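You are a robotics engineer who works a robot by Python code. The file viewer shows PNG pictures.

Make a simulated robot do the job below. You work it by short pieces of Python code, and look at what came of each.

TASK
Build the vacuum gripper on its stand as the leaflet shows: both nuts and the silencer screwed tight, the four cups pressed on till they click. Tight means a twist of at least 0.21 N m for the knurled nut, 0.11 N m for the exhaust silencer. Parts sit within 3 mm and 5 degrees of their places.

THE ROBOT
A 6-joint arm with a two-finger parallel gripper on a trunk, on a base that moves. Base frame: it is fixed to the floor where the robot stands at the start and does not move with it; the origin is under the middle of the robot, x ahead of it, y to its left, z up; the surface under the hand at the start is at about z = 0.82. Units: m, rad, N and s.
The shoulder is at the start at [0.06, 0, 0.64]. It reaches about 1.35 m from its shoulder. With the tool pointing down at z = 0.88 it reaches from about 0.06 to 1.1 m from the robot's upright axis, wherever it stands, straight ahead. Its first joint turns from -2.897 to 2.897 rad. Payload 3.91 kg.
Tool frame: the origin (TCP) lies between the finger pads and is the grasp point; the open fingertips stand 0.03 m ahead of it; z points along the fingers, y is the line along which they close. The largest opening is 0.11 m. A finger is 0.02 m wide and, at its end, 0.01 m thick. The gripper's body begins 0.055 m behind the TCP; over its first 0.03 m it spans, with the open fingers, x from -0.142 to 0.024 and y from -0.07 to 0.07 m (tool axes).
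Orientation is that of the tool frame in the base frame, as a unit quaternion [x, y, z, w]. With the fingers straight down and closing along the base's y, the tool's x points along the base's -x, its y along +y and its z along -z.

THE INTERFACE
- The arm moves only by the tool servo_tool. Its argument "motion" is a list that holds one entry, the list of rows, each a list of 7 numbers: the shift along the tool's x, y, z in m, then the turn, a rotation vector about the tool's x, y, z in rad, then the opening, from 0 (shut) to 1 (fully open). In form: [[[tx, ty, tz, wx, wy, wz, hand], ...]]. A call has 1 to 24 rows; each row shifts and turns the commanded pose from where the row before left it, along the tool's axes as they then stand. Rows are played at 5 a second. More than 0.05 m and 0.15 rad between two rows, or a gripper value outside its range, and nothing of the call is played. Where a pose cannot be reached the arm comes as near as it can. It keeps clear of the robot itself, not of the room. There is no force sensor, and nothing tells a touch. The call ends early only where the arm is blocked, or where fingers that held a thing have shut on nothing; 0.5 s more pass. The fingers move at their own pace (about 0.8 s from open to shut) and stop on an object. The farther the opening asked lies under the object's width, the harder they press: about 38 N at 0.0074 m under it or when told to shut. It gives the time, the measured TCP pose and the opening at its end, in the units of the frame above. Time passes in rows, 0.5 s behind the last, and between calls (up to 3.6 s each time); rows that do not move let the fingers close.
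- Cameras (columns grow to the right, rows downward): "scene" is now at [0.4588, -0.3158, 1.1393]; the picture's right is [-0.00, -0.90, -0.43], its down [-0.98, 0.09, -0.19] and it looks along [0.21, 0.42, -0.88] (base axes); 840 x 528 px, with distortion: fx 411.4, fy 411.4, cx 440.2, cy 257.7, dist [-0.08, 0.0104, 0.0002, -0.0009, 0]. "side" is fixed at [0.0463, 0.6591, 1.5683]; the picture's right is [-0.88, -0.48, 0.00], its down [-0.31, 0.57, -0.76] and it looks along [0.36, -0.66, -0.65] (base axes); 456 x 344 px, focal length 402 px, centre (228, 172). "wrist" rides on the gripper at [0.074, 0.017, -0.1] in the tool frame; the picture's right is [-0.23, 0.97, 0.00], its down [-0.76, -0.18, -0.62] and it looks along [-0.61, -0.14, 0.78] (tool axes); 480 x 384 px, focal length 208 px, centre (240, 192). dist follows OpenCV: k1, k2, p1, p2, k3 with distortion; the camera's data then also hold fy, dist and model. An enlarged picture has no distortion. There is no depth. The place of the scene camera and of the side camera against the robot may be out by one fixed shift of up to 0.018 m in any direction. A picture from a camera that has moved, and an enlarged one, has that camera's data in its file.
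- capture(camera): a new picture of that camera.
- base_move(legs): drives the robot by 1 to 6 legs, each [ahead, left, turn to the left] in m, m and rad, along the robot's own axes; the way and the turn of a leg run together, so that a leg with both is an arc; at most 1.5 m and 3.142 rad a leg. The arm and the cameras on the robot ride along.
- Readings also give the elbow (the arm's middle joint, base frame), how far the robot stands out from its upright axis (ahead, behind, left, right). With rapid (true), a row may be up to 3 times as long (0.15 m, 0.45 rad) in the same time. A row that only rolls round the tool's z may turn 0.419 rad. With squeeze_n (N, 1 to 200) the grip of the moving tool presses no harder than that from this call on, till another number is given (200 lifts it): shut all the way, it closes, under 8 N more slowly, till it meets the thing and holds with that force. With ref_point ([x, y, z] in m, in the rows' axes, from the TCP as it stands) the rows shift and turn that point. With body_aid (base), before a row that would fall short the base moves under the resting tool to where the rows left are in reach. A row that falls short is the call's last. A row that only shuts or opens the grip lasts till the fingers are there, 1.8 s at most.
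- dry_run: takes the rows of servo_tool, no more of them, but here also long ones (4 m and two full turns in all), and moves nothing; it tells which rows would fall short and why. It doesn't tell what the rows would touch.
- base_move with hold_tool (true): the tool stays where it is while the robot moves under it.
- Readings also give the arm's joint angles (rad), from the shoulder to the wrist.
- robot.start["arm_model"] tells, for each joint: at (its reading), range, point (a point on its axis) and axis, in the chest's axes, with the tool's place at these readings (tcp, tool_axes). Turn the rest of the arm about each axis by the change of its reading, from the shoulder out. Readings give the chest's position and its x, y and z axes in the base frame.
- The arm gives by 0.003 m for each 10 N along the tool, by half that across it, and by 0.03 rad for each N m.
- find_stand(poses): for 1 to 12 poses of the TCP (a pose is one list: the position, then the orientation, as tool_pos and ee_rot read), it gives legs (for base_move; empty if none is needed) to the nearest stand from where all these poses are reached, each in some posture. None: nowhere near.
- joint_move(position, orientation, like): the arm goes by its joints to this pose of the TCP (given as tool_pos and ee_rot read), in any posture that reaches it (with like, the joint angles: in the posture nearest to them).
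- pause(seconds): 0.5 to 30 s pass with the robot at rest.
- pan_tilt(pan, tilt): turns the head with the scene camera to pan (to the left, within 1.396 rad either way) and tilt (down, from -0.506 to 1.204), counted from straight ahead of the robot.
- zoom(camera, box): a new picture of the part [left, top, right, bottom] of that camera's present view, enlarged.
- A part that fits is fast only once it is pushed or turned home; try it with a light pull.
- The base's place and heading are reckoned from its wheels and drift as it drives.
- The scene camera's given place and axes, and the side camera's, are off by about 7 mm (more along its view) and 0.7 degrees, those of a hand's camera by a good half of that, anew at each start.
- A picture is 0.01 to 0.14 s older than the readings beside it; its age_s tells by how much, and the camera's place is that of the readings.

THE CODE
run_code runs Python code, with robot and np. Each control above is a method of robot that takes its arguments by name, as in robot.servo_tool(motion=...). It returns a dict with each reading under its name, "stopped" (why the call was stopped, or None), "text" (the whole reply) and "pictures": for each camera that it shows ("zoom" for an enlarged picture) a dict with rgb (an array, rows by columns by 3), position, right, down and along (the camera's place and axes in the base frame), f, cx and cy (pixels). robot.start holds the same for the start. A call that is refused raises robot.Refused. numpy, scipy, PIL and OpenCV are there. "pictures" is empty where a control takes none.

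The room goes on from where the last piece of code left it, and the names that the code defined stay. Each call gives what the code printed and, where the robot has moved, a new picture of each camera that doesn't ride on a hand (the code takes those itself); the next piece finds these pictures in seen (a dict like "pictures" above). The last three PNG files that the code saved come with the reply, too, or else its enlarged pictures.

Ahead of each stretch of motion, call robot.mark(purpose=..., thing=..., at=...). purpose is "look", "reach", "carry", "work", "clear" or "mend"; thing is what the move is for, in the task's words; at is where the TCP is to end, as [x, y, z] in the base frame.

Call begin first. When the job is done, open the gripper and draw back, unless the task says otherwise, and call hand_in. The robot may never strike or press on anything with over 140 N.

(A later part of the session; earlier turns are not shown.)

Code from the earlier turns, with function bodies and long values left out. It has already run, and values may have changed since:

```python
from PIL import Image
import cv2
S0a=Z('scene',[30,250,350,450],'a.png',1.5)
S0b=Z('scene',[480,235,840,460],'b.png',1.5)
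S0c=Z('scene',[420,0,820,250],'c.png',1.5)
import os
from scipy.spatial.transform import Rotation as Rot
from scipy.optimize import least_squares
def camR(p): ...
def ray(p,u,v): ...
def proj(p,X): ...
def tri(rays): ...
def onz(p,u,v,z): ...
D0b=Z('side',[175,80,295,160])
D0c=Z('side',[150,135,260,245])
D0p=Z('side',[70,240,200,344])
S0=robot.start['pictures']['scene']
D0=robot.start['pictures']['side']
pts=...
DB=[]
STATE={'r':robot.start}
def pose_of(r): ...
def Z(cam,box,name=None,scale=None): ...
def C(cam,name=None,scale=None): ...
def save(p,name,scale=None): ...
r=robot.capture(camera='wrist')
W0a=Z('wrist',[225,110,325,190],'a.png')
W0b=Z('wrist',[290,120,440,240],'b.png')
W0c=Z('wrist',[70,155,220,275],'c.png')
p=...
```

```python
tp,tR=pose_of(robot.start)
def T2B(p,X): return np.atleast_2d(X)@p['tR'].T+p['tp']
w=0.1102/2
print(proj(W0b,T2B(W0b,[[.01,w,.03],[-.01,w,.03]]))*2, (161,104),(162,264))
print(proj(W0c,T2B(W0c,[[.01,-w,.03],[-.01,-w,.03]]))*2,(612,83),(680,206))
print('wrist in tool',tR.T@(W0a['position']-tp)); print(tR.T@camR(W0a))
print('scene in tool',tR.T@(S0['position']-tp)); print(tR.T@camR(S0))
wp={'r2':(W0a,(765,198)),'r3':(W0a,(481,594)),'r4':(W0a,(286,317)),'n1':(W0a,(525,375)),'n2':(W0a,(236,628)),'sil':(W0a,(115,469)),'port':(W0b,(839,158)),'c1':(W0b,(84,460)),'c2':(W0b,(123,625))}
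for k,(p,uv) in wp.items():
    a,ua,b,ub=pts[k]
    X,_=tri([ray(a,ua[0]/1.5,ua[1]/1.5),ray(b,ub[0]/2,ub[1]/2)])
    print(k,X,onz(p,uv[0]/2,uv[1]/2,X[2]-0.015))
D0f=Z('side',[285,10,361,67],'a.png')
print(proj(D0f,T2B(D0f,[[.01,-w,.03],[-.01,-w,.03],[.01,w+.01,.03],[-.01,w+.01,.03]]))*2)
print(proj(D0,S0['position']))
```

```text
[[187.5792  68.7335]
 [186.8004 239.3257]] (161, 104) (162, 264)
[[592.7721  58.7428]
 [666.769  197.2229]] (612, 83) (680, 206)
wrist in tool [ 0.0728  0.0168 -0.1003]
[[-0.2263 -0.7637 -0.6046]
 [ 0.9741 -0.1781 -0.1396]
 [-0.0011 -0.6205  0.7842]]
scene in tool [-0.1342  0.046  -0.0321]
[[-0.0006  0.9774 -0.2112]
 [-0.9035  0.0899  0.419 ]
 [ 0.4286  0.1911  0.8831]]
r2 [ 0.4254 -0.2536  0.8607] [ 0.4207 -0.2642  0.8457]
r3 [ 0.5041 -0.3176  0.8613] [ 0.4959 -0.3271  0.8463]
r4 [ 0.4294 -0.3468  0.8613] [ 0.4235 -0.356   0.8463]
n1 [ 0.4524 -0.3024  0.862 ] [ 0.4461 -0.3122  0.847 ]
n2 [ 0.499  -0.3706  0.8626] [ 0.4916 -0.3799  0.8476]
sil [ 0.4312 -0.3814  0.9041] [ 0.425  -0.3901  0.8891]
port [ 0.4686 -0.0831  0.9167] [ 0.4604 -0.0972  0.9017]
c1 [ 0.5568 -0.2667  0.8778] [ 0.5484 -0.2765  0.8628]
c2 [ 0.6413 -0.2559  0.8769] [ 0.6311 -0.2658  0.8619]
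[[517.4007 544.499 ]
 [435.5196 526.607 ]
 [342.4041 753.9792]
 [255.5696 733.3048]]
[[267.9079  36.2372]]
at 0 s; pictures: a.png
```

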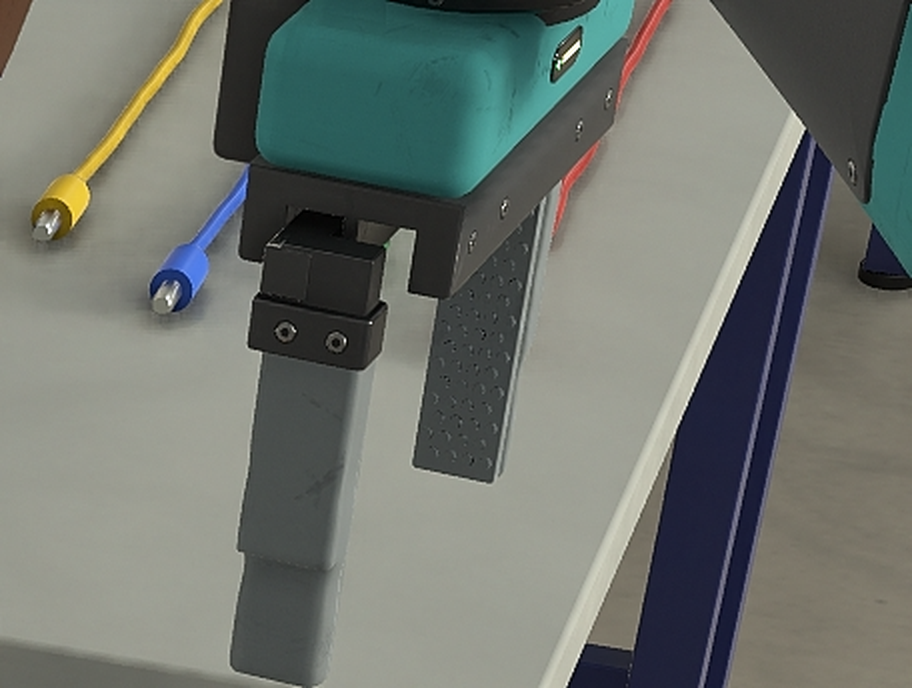

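```python
from scipy.ndimage import map_coordinates, gaussian_filter, gaussian_filter1d
# calibration: per camera a turn and shift in its own axes, plus a base-frame shift for the scene camera
CAL={'wrist':np.zeros(6),'scene':np.zeros(6),'side':np.zeros(6),'shift':np.zeros(3)}
def cal(p,CAL_=None):
    c=CAL if CAL_ is None else CAL_
    R=camR(p) if '_R' not in p else p['_R']; p['_R']=R
    v=c[p['cam']]; pos=p['position']+R@v[3:]
    if p['cam']=='scene': pos=pos+c['shift']
    R=R@Rot.from_rotvec(v[:3]).as_matrix()
    q=dict(p); q.pop('_R'); q['position']=pos; q['right'],q['down'],q['along']=R.T
    return q
for p,cn in ((S0a,'scene'),(S0b,'scene'),(S0c,'scene'),(D0b,'side'),(D0c,'side'),(D0p,'side'),(S0,'scene'),(D0,'side')):
    p['cam']=cn; p['tp'],p['tR']=tp,tR; p['st']=0; p['w']=0.1102
OBS=[]  # (name, pic, uv, sigma px)
for k,(a,ua,b,ub) in pts.items():
    OBS.append((k,a,np.array(ua)/1.5,1.5)); OBS.append((k,b,np.array(ub)/2,1.0))
for k,(p,uv) in wp.items(): OBS.append((k,p,np.array(uv)/2,1.0))
FOBS=[([.01,w,.03],W0b,np.array((161,104))/2,1.5),([-.01,w,.03],W0b,np.array((162,264))/2,1.5),([.01,-w,.03],W0c,np.array((612,83))/2,1.5),([-.01,-w,.03],W0c,np.array((680,206))/2,1.5),
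 ([.01,-w,.03],D0f,np.array((494,483))/2,1.5),([-.01,-w,.03],D0f,np.array((413,465))/2,1.5)]
P={k:tri([ray(o[1],*o[2]) for o in OBS if o[0]==k])[0] for k in pts}
def solve0():
    names=list(P)
    def unpack(x): 
        return {'wrist':x[0:6],'scene':x[6:12],'side':x[12:18],'shift':x[18:21]},{n:x[21+3*i:24+3*i] for i,n in enumerate(names)}
    def res(x):
        c,Q=unpack(x); out=[]; cache={}
        def cc(p):
            if id(p) not in cache: cache[id(p)]=cal(p,c)
            return cache[id(p)]
        for n,p,uv,s in OBS: out.append((proj(cc(p),Q[n])[0]-uv)/s)
        for X,p,uv,s in FOBS: out.append((proj(cc(p),T2B(p,X))[0]-uv)/s)
        out+= [c['wrist'][:3]/.005,c['wrist'][3:]/.003,c['scene'][:3]/.008,c['scene'][3:]/.005,c['side'][:3]/.008,(camR(D0)@c['side'][3:]-c['shift'])/.005,c['shift']/.01]
        for grp in (['postFR','postNR','postFL','postNL'],['r1','r2','r3','r4'],['c1','c2','c3','c4'],['plNL','plFL','plNR'],['trayNL','trayFL']):
            z=np.array([Q[g][2] for g in grp]); out.append((z-z.mean())/.0002)
        return np.concatenate(out)
    x0=np.concatenate([CAL['wrist'],CAL['scene'],CAL['side'],CAL['shift']]+[P[n] for n in names])
    s=least_squares(res,x0,x_scale=1e-3); c,Q=unpack(s.x); CAL.update(c); P.update(Q)
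    print('cost',s.cost,len(s.fun)); print(CAL); print(s.fun[2*len(OBS):2*len(OBS)+2*len(FOBS)])
solve0()
for k in P: print(k,P[k])
```

```text
cost 13.481446668742558 164
{'wrist': array([-0.0051,  0.0026, -0.0001, -0.0001, -0.0024, -0.0069]), 'scene': array([ 0.0003,  0.0032, -0.0059,  0.0012,  0.001 ,  0.0001]), 'side': array([-0.0007,  0.0035, -0.0049,  0.006 ,  0.0115,  0.0127]), 'shift': array([-0.0042, -0.0045, -0.0142])}
[-0.0575 -0.2974 -0.1282 -0.3415 -0.1612 -1.1884  0.3995  1.4972  0.1329 -0.3063 -0.3712 -0.3581]
postFR [ 0.489  -0.0113  0.9331]
postNR [ 0.4157 -0.021   0.9331]
postFL [0.4754 0.0919 0.933 ]
postNL [0.4024 0.0825 0.9331]
studF [0.4919 0.0416 0.9304]
studN [0.3993 0.0297 0.9302]
port [ 0.4617 -0.0886  0.899 ]
boltNR [ 0.3968 -0.0392  0.831 ]
r1 [ 0.4894 -0.2508  0.8428]
r2 [ 0.4196 -0.2606  0.8428]
r3 [ 0.4984 -0.3247  0.8427]
r4 [ 0.4236 -0.3545  0.8428]
n1 [ 0.4466 -0.3095  0.8437]
n2 [ 0.4939 -0.3787  0.8435]
sil [ 0.4256 -0.3897  0.8853]
c1 [ 0.5511 -0.2729  0.8601]
c2 [ 0.6353 -0.2618  0.8601]
c3 [ 0.562  -0.3568  0.8601]
c4 [ 0.646  -0.3458  0.8601]
trayNL [ 0.3752 -0.2312  0.8268]
trayFL [ 0.6654 -0.1934  0.8268]
plNL [0.3366 0.4193 0.8491]
plFL [0.4714 0.4371 0.8492]
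plNR [0.3592 0.2515 0.8491]
at 0 s; pictures: none, as the robot has not moved
```

```python
LAST={}
def base(cam):
    if LAST.get(cam,{}).get('st',-1)!=STATE.get('n',0): LAST[cam]=C(cam)
    return LAST[cam]
def ZP(cam,X,times=6,name=None,scale=None):
    b=base(cam); u,v=proj(cal(b),X)[0]; H,W=b['rgb'].shape[:2]; w_,h_=W/times,H/times
    if not(-5<u<W+5 and -5<v<H+5): return None
    l=min(max(u-w_/2,0),W-w_); t=min(max(v-h_/2,0),H-h_)
    return Z(cam,[l,t,l+w_,t+h_],name,scale)
a=ZP('side',P['c1']+[0,0,-.005],10,'a.png'); b=ZP('side',P['sil']+[0.01,0.01,-.03],10,'b.png'); c=ZP('side',P['postNL']+[0,-.02,-.02],10,'c.png')
Dc1,Dsil,Dpost=a,b,c
print(a['f'],b['f'],c['f'])
```

```text
4071.8 3955.4 3989.4
at 0 s; pictures: a.png, b.png, c.png
```

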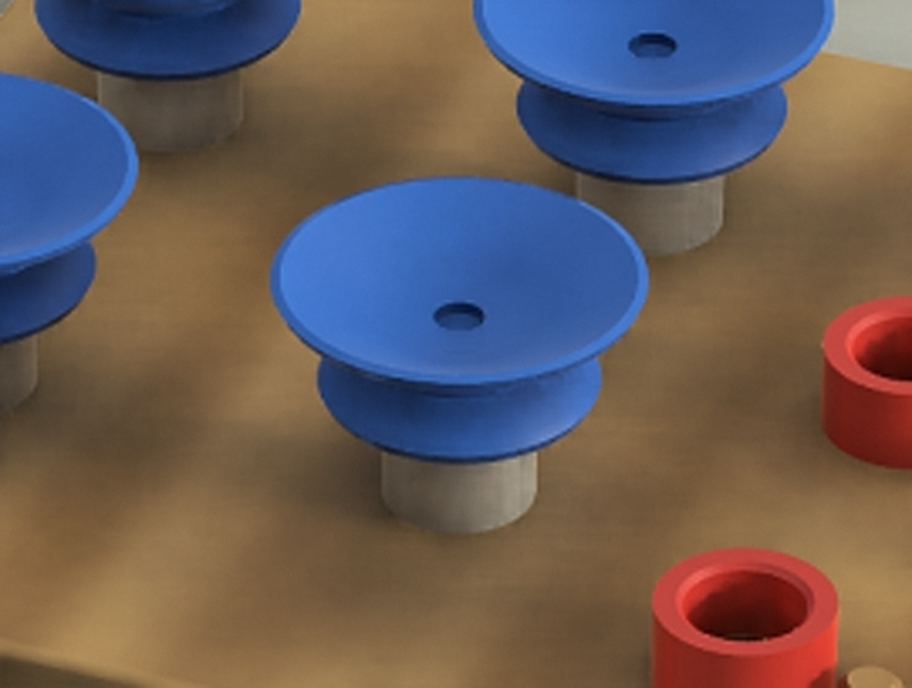

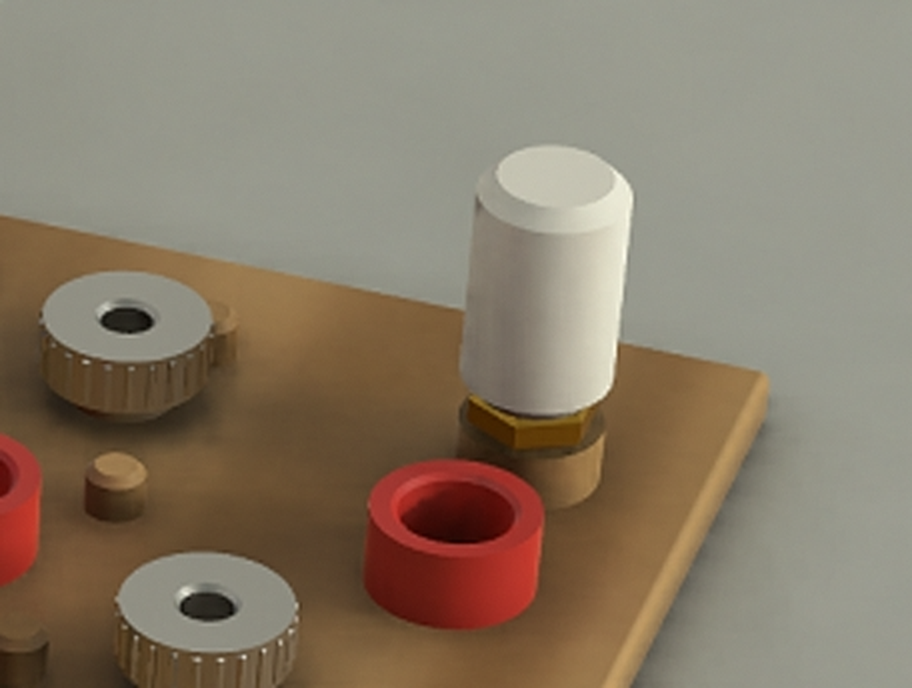

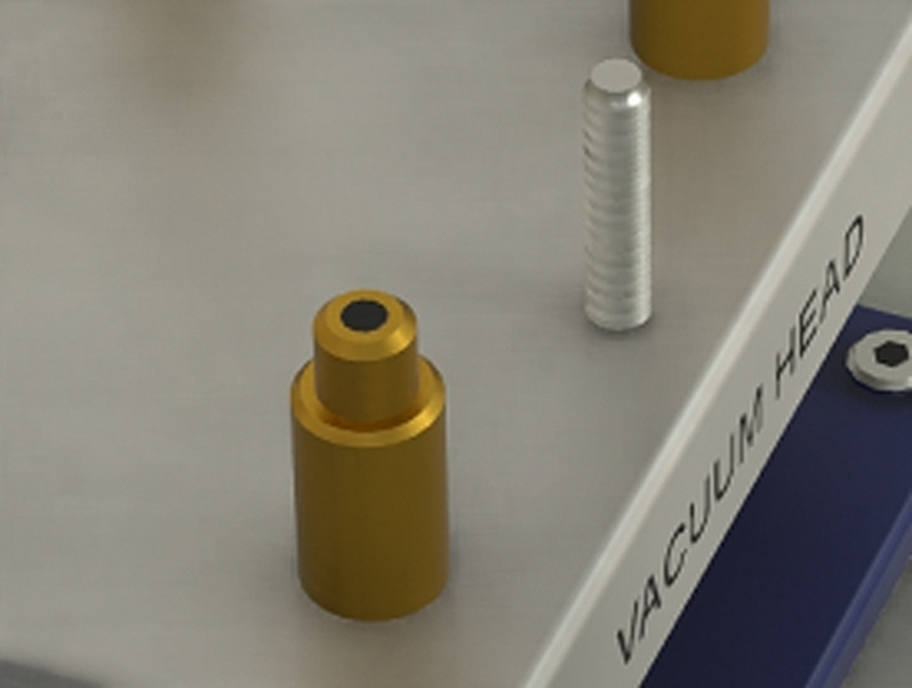

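```python
def rz(p,ax,L,R_,s=2):
    q=cal(p); o,d=ray(q,(L[0]+R_[0])/2/s,(L[1]+R_[1])/2/s)
    t=((np.array(ax[:2])-o[:2])@d[:2])/(d[:2]@d[:2]); z=(o+t*d)[2]
    A=onz(q,L[0]/s,L[1]/s,z);B=onz(q,R_[0]/s,R_[1]/s,z)
    return 'z %.4f dia %.4f'%(z,np.linalg.norm(A-B))
def zfront(p,ax,uv,rad,s=2):
    q=cal(p); o,d=ray(q,uv[0]/s,uv[1]/s); n=np.linalg.norm(d[:2])
    t=((np.array(ax[:2])-o[:2])@d[:2])/n**2-rad/n; return round((o+t*d)[2],4)
print('cup rim',rz(Dc1,P['c1'],(271,278),(650,281)),'bellow',rz(Dc1,P['c1'],(317,380),(602,382)),'stem',rz(Dc1,P['c1'],(381,488),(537,490)),zfront(Dc1,P['c1'],(459,532),.012))
print('sil top',rz(Dsil,P['sil'],(496,175),(615,180)),'body',rz(Dsil,P['sil'],(475,190),(634,196)),'body bottom',zfront(Dsil,P['sil'],(537,417),.0128),'hex bottom',zfront(Dsil,P['sil'],(535,448),.011),'holder bottom',zfront(Dsil,P['sil'],(545,506),.012))
print('r4 top',rz(Dsil,P['r4'],(367,506),(545,511)),zfront(Dsil,P['r4'],(452,626),.014),'inner',rz(Dsil,P['r4'],(399,512),(514,516)))
print('n2 top',rz(Dsil,P['n2'],(42,315),(213,319)),zfront(Dsil,P['n2'],(127,413),.014),zfront(Dsil,P['n2'],(127,421),.009))
print('post tip',rz(Dpost,P['postNL'],(313,327),(418,326)),'shoulder',rz(Dpost,P['postNL'],(290,395),(446,393)),'tip base',zfront(Dpost,P['postNL'],(367,424),.006),'base',zfront(Dpost,P['postNL'],(373,620),.009))
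print('stud',rz(Dpost,P['studN'],(583,88),(651,88)),rz(Dpost,P['studN'],(591,76),(642,76)),zfront(Dpost,P['studN'],(618,331),.004))
print('port',rz(D0c,P['port'],(539,81),(592,82)),zfront(D0c,P['port'],(565,115),.011))
q=cal(D0p)
for n,uv in {'FR':(448,162),'NR':(655,234),'FL':(258,437),'NL':(481,524),'sF':(329,283),'sN':(601,383),'cFR':(421,58),'cNR':(792,183),'cNL':(521,668),'cFL':(102,498),'hl':(446,525),'hr':(516,522),'sl':(585,384),'sr':(617,382)}.items(): print(n,onz(q,uv[0]/2,uv[1]/2,.8491))
print('handle',tri([ray(q,507/2,243/2),ray(cal(S0a),170/1.5,473/1.5)]),tri([ray(q,436/2,363/2),ray(cal(S0a),107/1.5,486/1.5)]),tri([ray(q,475/2,232/2),ray(cal(S0a),175/1.5,436/1.5)]))
LB1=tri([ray(cal(S0),349,227),ray(cal(D0),190,161)])[0]; LB2=tri([ray(cal(S0a),372/1.5,191/1.5),ray(q,257/2,229/2)])[0]
Dl=Z('side',[90,75,175,150]); Sl=Z('scene',[0,0,360,300])
LM=tri([ray(cal(Dl),736/2,421/2),ray(cal(Sl),681/1.5,313/1.5)]); LM2=tri([ray(cal(Dl),284/2,199/2),ray(cal(Sl),68/1.5,13/1.5)]); print(LB1,LB2,LM,LM2)
LN=np.cross(LB2-LB1,LM2[0]-LB1); LN/=np.linalg.norm(LN); LN*=np.sign(LN[2]); print(LN)
for uv in ((131,66),(7,164)):
    o,d=ray(cal(D0),*uv); print(o+d*((LB1-o)@LN)/(d@LN))
Image.fromarray(Dl['rgb'][:8,:8]).save('a.png')
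```

```text
cup rim z 0.8669 dia 0.0581 bellow z 0.8484 dia 0.0441 stem z 0.8282 dia 0.0244 0.8284
sil top z 0.8846 dia 0.0190 body z 0.8817 dia 0.0254 body bottom 0.8475 hex bottom 0.8405 holder bottom 0.8301
r4 top z 0.8424 dia 0.0286 0.8293 inner z 0.8414 dia 0.0185
n2 top z 0.8434 dia 0.0284 0.8337 0.8289
post tip z 0.9312 dia 0.0120 shoulder z 0.9206 dia 0.0180 tip base 0.9215 base 0.8928
stud z 0.9288 dia 0.0081 z 0.9307 dia 0.0061 0.8931
port z 0.8979 dia 0.0226 0.8884
FR [0.459  0.2978 0.8491]
NR [0.3857 0.288  0.8491]
FL [0.4458 0.4008 0.8491]
NL [0.3722 0.3911 0.8491]
sF [0.4624 0.3507 0.8491]
sN [0.3693 0.3383 0.8491]
cFR [0.4931 0.2693 0.8491]
cNR [0.359  0.2515 0.8491]
cNL [0.3364 0.4193 0.8491]
cFL [0.4716 0.437  0.8491]
hl [0.3807 0.3962 0.8491]
hr [0.3639 0.3859 0.8491]
sl [0.3732 0.3409 0.8491]
sr [0.3654 0.3358 0.8491]
handle (array([0.4125, 0.3226, 0.869 ]), [0.0004469435424935375, 0.00044694354249355013]) (array([0.406 , 0.3649, 0.8684]), [0.00012269999873269156, 0.00012269999873261054]) (array([0.424 , 0.3241, 0.8688]), [8.8345155328044e-05, 8.8345155328056e-05])
[ 0.5658 -0.0805  0.8181] [0.5129 0.334  0.8208] (array([ 0.633 , -0.0648,  0.9419]), [0.0002482052327144659, 0.00024820523271444666]) (array([0.6863, 0.0424, 1.0555]), [0.00042652539399725244, 0.00042652539399750956])
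[-0.8611 -0.113   0.4957]
[ 0.7158 -0.0644  1.0825]
[0.661  0.3536 1.0826]
at 0 s; pictures: a.png
```

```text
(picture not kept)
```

```python
def upd(r):
    STATE['r']=r; STATE['n']=STATE.get('n',0)+1
    return r
# keep sharp pictures of the fixed marks from this view first
V0={k:ZP('scene',P[k],6) for k in ['postFR','postNR','postFL','postNL','port','r1','r2','r3','r4','n1','n2','sil','c1','c2','c3','c4']}
V0w={k:ZP('wrist',P[k],6) for k in ['port','r2','r3','r4','n1','n2','sil','c1','c3']}
V0d={k:ZP('side',P[k],6) for k in ['postFR','postNR','postFL','postNL','port','r1','r2','r3','r4','n1','n2','sil','c1','c2','c3','c4']}
robot.mark(purpose='look',thing='spacers and fingers',at=list(tp))
r=upd(robot.pan_tilt(pan=0.0,tilt=0.2)); print(r['text'])
s=C('scene'); t_,R_=pose_of(r); print(R_.T@(s['position']-t_)); print(R_.T@camR(s))
p=Z('side',[250,0,350,75],'a.png')
```

```text
time: 1.3
tool_pos: [0.3247, -0.3613, 1.1069]
ee_rot: [0.001, 1.0, 0.001, 0.0]
width: 0.1102
joint angles: [0.941, -0.239, 0.0, 1.737, 0.0, 1.644, -0.941]
elbow: [0.0018, 0.0761, 1.2256]
robot x, y, heading: [-0.0022, -0.0019, 0.001]
stands out: [0.445, 0.305, 0.305, 0.432]
chest position: [0.0609, -0.0009, 0.6398]
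chest axes: [[1.0, 0.0, -0.0015], [0.0, 1.0, 0.0007], [0.0015, -0.0007, 1.0]]
head pan, tilt: [0.002, 0.199]
[-0.0865 -0.0002 -0.0111]
[[-0.0017  0.98    0.1988]
 [-1.     -0.0017 -0.0001]
 [ 0.0003 -0.1988  0.98  ]]
at 1 s; pictures: scene, side, a.png
```

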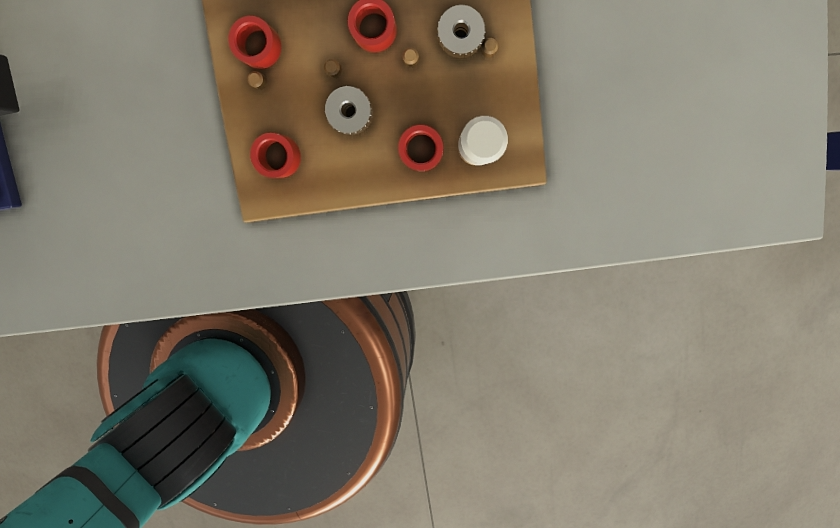

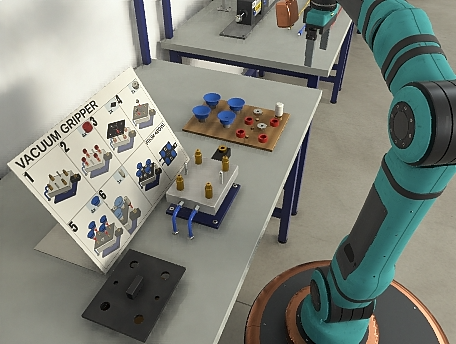

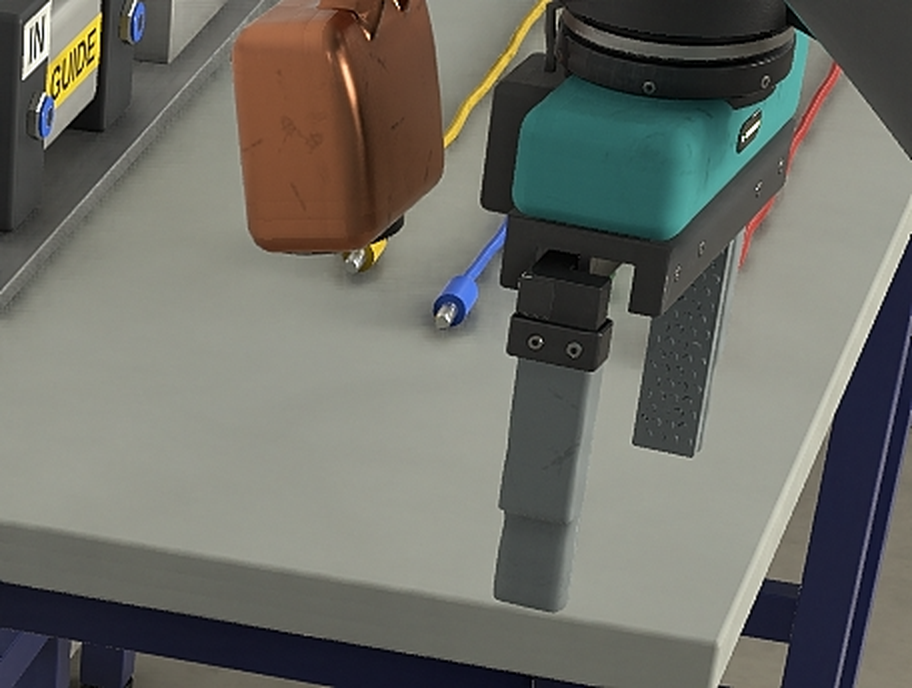

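```python
q=cal(p)
def ony(q,u,v,y):
    o,d=ray(q,u,v); o=q['tR'].T@(o-q['tp']); d=q['tR'].T@d; return o+d*(y-o[1])/d[1]
for y in (0.02,0.03,0.04,0.05):
    print(y,'near bottom L',ony(q,247/2,238/2,y),'near bottom R',ony(q,362/2,254/2,y),'far bottom R',ony(q,445/2,183/2,-y),'near top L',ony(q,232/2,40/2,y))
print('lens',ony(q,390/2,232/2,0))
print('cam proj',proj(q,cal(s)['position'])*2,proj(q,s['position'])*2)
for k in ['r1','r2','r3','r4','n1','n2','sil']: print(k,proj(cal(s),P[k]))
V1={k:ZP('scene',P[k],6) for k in ['r1','r2','r3','r4','n1','n2','sil']}
save(V1['r2'],'a.png'); save(V1['n1'],'b.png'); print(proj(cal(V1['n1']),P['n1'])*1.5,V1['n1']['f'])
```

```text
0.02 near bottom L [-0.1122  0.02   -0.0387] near bottom R [-0.0765  0.02   -0.0409] far bottom R [-0.0678 -0.02   -0.0501] near top L [-0.122   0.02   -0.0932]
0.03 near bottom L [-0.1083  0.03   -0.0427] near bottom R [-0.0729  0.03   -0.0449] far bottom R [-0.0712 -0.03   -0.0463] near top L [-0.1179  0.03   -0.0967]
0.04 near bottom L [-0.1043  0.04   -0.0468] near bottom R [-0.0692  0.04   -0.0489] far bottom R [-0.0746 -0.04   -0.0425] near top L [-0.1138  0.04   -0.1002]
0.05 near bottom L [-0.1003  0.05   -0.0509] near bottom R [-0.0656  0.05   -0.0529] far bottom R [-0.078  -0.05   -0.0388] near top L [-0.1097  0.05   -0.1037]
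lens [-0.0759  0.     -0.0408]
cam proj [[364.3865 366.8768]] [[345.7932 324.2592]]
r1 [[248.4263  36.1485]]
r2 [[269.8498 152.6437]]
r3 [[369.3396  18.0457]]
r4 [[419.4381 145.6709]]
n1 [[345.6233 107.0381]]
n2 [[460.0834  25.6232]]
sil [[483.648  136.4883]]
[[636.6944 403.818 ]] 2314.5
at 1 s; pictures: a.png, b.png
```

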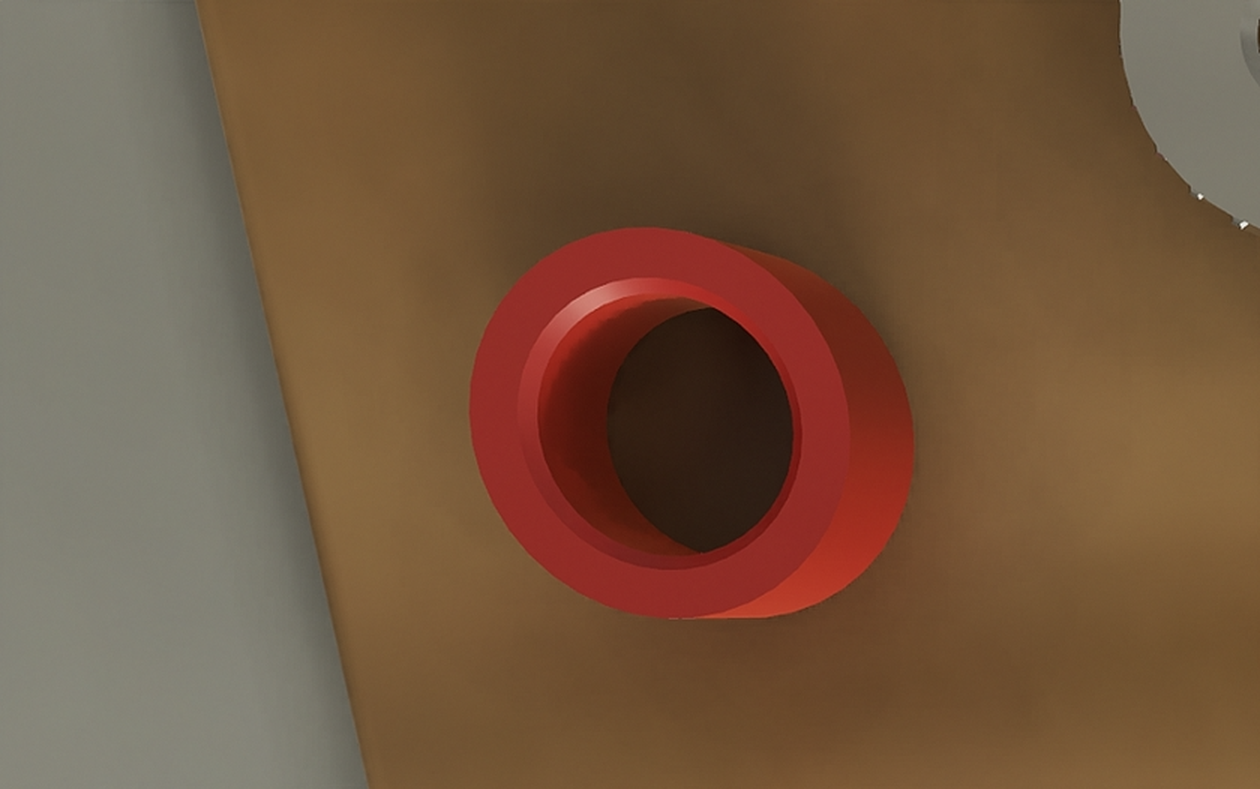

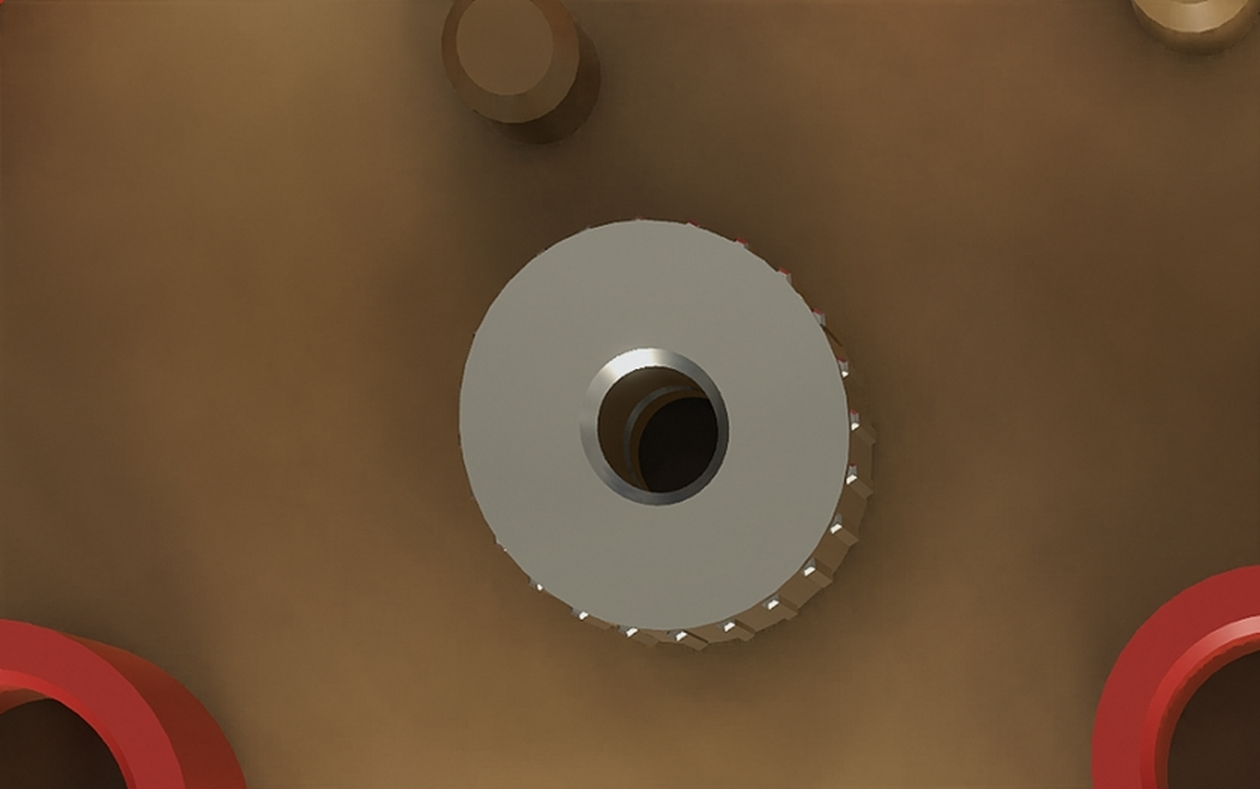

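```python
r=upd(robot.pan_tilt(pan=0.0,tilt=0.5)); print(r['text'])
s=C('scene'); t_,R_=pose_of(r); print(R_.T@(s['position']-t_)); print(R_.T@camR(s))
wv=C('wrist'); print(wv['position'],R_.T@(wv['position']-t_)); print(camR(wv))
p=Z('side',[250,0,350,75],'a.png')
```

```text
time: 2.5
tool_pos: [0.3247, -0.3613, 1.1069]
ee_rot: [0.001, 1.0, 0.001, 0.0]
width: 0.1102
joint angles: [0.941, -0.239, 0.0, 1.737, 0.0, 1.644, -0.941]
elbow: [0.0018, 0.0761, 1.2256]
robot x, y, heading: [-0.0022, -0.0019, 0.001]
stands out: [0.436, 0.305, 0.305, 0.432]
chest position: [0.0609, -0.0009, 0.6398]
chest axes: [[1.0, 0.0, -0.0015], [0.0, 1.0, 0.0007], [0.0015, -0.0007, 1.0]]
head pan, tilt: [0.002, 0.499]
[-0.0513 -0.0003 -0.016 ]
[[-0.0017  0.8774  0.4797]
 [-1.     -0.0016 -0.0006]
 [ 0.0002 -0.4797  0.8774]]
[ 0.2518 -0.3445  1.2071] [ 0.0729  0.0169 -0.1002]
[[ 0.2283  0.7627  0.6051]
 [ 0.9736 -0.1801 -0.1403]
 [ 0.0019  0.6212 -0.7837]]
at 2 s; pictures: scene, side, a.png
```

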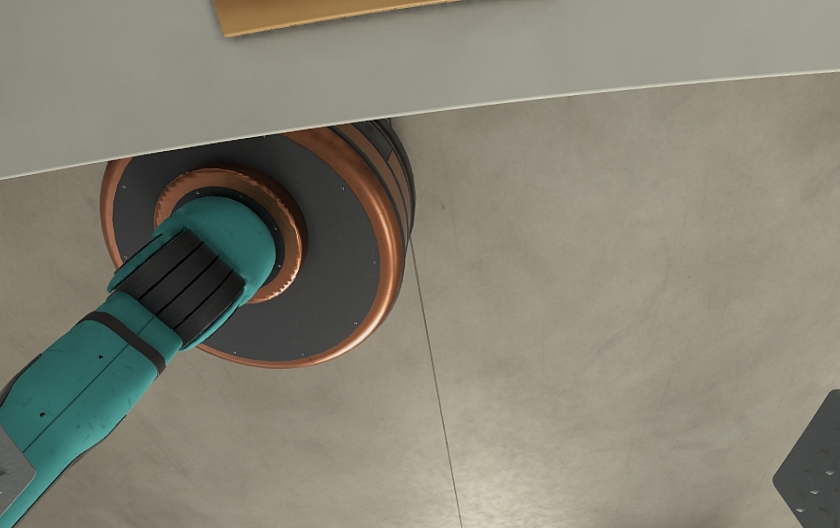

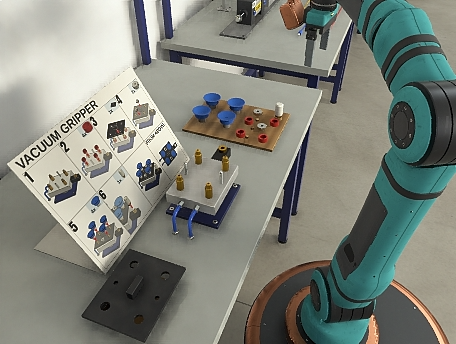

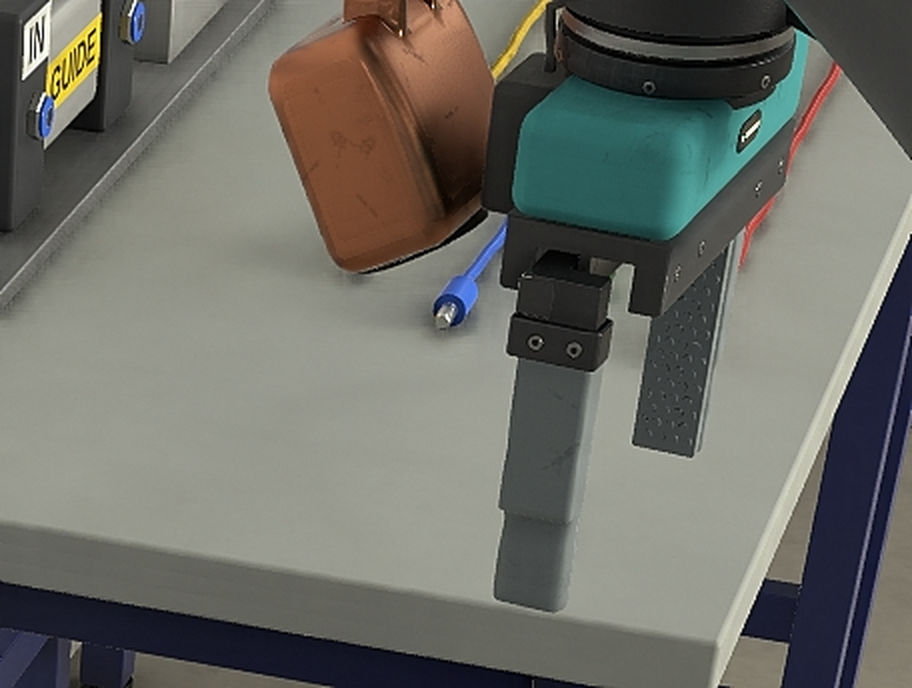

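```python
WMAX=0.11
def Ryaw(a): return Rot.from_euler('z',a).as_matrix()@np.diag([-1.,1,-1])
def yaw_of(R): return np.arctan2(-R[0,1],R[1,1])
CMD={'p':np.array([0.32465,-0.3614,1.1069]),'R':Rot.from_quat([0.001,1,0.0005,0.0005]).as_matrix(),'w':0.11}
def rows_of(poses):
    p,R=CMD['p'].copy(),CMD['R'].copy(); rows=[]
    for p2,R2,w2 in poses:
        rows.append([*map(float,R.T@(p2-p)),*map(float,Rot.from_matrix(R.T@R2).as_rotvec()),float(np.clip(w2/WMAX,0,1))]); p,R=np.array(p2,float),R2
    return rows
def rep(r):
    t,R=pose_of(r)
    print('t',r['time'],'pos',t,'yaw %.4f'%yaw_of(R),'w',r['width'],'| meas-cmd mm',np.round((t-CMD['p'])*1e3,2),'mrad',np.round(Rot.from_matrix(R@CMD['R'].T).as_rotvec()*1e3,1),'J7',r['joint angles'][-1],'stopped:',r['stopped'])
def play(poses,quiet=False,**kw):
    for i in range(0,len(poses),24):
        ch=poses[i:i+24]; r=upd(robot.servo_tool(motion=[rows_of(ch)],**kw))
        CMD['p'],CMD['R'],CMD['w']=np.array(ch[-1][0],float),ch[-1][1],ch[-1][2]
        if not quiet or r['stopped']: rep(r)
        if r['stopped']: print(r['text']); raise RuntimeError('stopped')
    return r
def path(wps,R1=None,w1=None,v=0.045,acc=0.015,rad=0.04,wspan=(0,1),rspan=(0,1),vend=None):
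    """smooth poses from the commanded pose through the way points; v, acc in m per row"""
    pts_=[CMD['p']]+[np.array(x,float) for x in wps]; R0=CMD['R']; w0=CMD['w']
    R1=R0 if R1 is None else R1; w1=w0 if w1 is None else w1
    dense=[pts_[0]]
    for i in range(1,len(pts_)-1):
        a,b,c=pts_[i-1:i+2]; la,lc=np.linalg.norm(a-b),np.linalg.norm(c-b)
        ra,rc=min(rad,la*.5),min(rad,lc*.5)
        A,B=b+(a-b)/la*ra,b+(c-b)/lc*rc
        dense+=[(1-t)**2*A+2*t*(1-t)*b+t*t*B for t in np.linspace(0,1,15)]
    dense.append(pts_[-1]); dense=np.array(dense)
    S=np.r_[0,np.cumsum(np.linalg.norm(np.diff(dense,axis=0),axis=1))]; L=S[-1]
    rv=Rot.from_matrix(R0.T@R1).as_rotvec()
    T=L/v+v/acc if L>v*v/acc else 2*np.sqrt(L/acc)
    fa=min(.5,(v/acc)/T) if T>0 else .5
    n=max(1,int(np.ceil(T)))
    def prof(u):
        vm=1/(1-fa)
        return np.where(u<fa,.5*vm*u*u/fa,np.where(u>1-fa,1-.5*vm*(1-u)**2/fa,vm*(u-fa/2)))
    sp=lambda f,s:np.clip((f-s[0])/(s[1]-s[0]),0,1)
    while True:
        u=np.arange(n+1)/n; f=prof(u); fr=sp(f,rspan)
        if np.linalg.norm(rv)>1e-9:
            i0=np.argmax(fr>0)-1; i1=np.argmax(fr>=1-1e-9); fr=np.clip((np.arange(n+1)-i0)/(i1-i0),0,1)
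        if np.diff(fr).max()*np.linalg.norm(rv)<=0.147 and np.diff(f).max()*L<=0.0495: break
        n+=1
    fw=sp(f,wspan)
    return [(np.array([np.interp(f[i]*L,S,dense[:,k]) for k in range(3)]) if L>0 else pts_[-1],R0@Rot.from_rotvec(rv*fr[i]).as_matrix(),w0+(w1-w0)*fw[i]) for i in range(1,n+1)]
def mark(purpose,thing,at): robot.mark(purpose=purpose,thing=thing,at=[round(float(x),4) for x in at])
YS=np.arctan2(*(P['postFR']-P['postNR']+P['postFL']-P['postNL'])[[1,0]]); print('stand yaw',YS)
tgt=np.r_[P['r2'][:2],0.905]
mark('reach','spacer',tgt)
ps=path([tgt+[0,0,.06],tgt],Ryaw(YS),0.046); print(len(ps))
r=play(ps); print(r['pictures'].keys())
C('wrist','a.png')
```

```text
stand yaw 0.13012176295211872
9
t 5.7 pos [ 0.418  -0.2603  0.9064] yaw 0.1301 w 0.045 | meas-cmd mm [-1.63  0.28  1.4 ] mrad [-2.3  3.9 -0. ] J7 -0.757 stopped: None
dict_keys([])
at 6 s; pictures: scene, side, a.png
```

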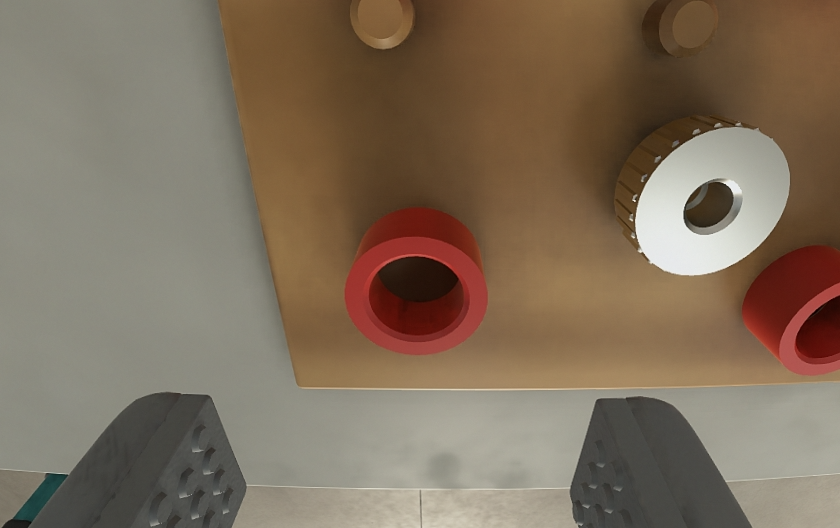

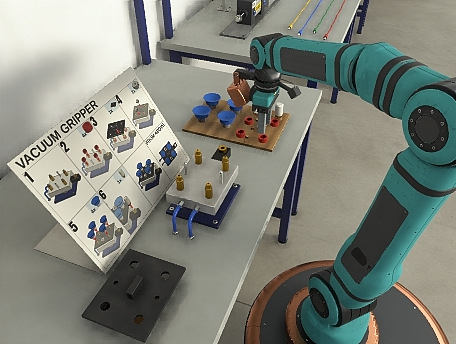

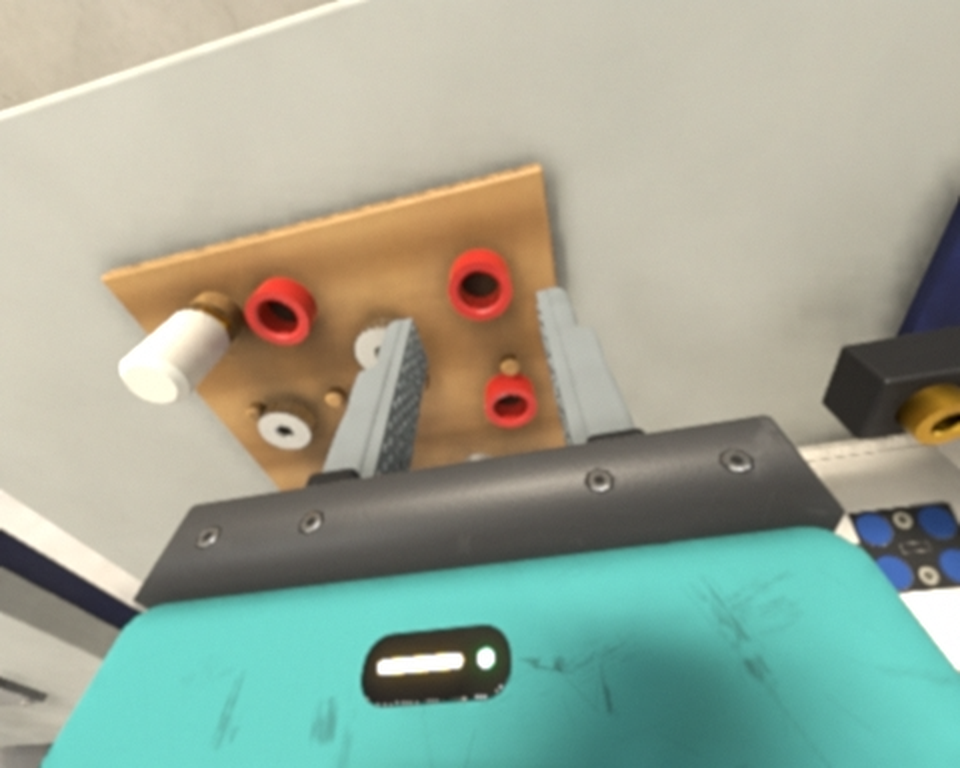

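```python
s=C('scene'); wv=C('wrist'); t_,R_=pose_of(STATE['r'])
print(R_.T@(s['position']-t_),R_.T@(wv['position']-t_)); print(R_.T@camR(wv)); print(R_.T@camR(s))
print('scene in wrist',camR(wv).T@(s['position']-wv['position']),Rot.from_matrix(camR(wv).T@camR(s)).as_rotvec())
s2,w2=[[p for p in DB if p['st']==2 and p['cam']==c][0] for c in('scene','wrist')]
print('before',camR(w2).T@(s2['position']-w2['position']),Rot.from_matrix(camR(w2).T@camR(s2)).as_rotvec())
F3a=Z('scene',[110,380,310,505],'a.png'); F3b=Z('scene',[520,380,720,505],'b.png'); F3c=Z('wrist',[185,115,295,203],'c.png')
```

```text
[-0.0512  0.0003 -0.0158] [ 0.0718  0.0183 -0.099 ]
[[-0.2259 -0.7628 -0.6059]
 [ 0.9742 -0.1765 -0.1409]
 [ 0.0006 -0.622   0.783 ]]
[[-0.0012  0.8773  0.48  ]
 [-1.     -0.001  -0.0007]
 [-0.0001 -0.48    0.8773]]
scene in wrist [0.0103 0.0453 0.1422] [ 0.0292 -1.611   2.4273]
before [0.0114 0.0455 0.1436] [ 0.0289 -1.6094  2.4272]
at 6 s; pictures: a.png, b.png, c.png
```

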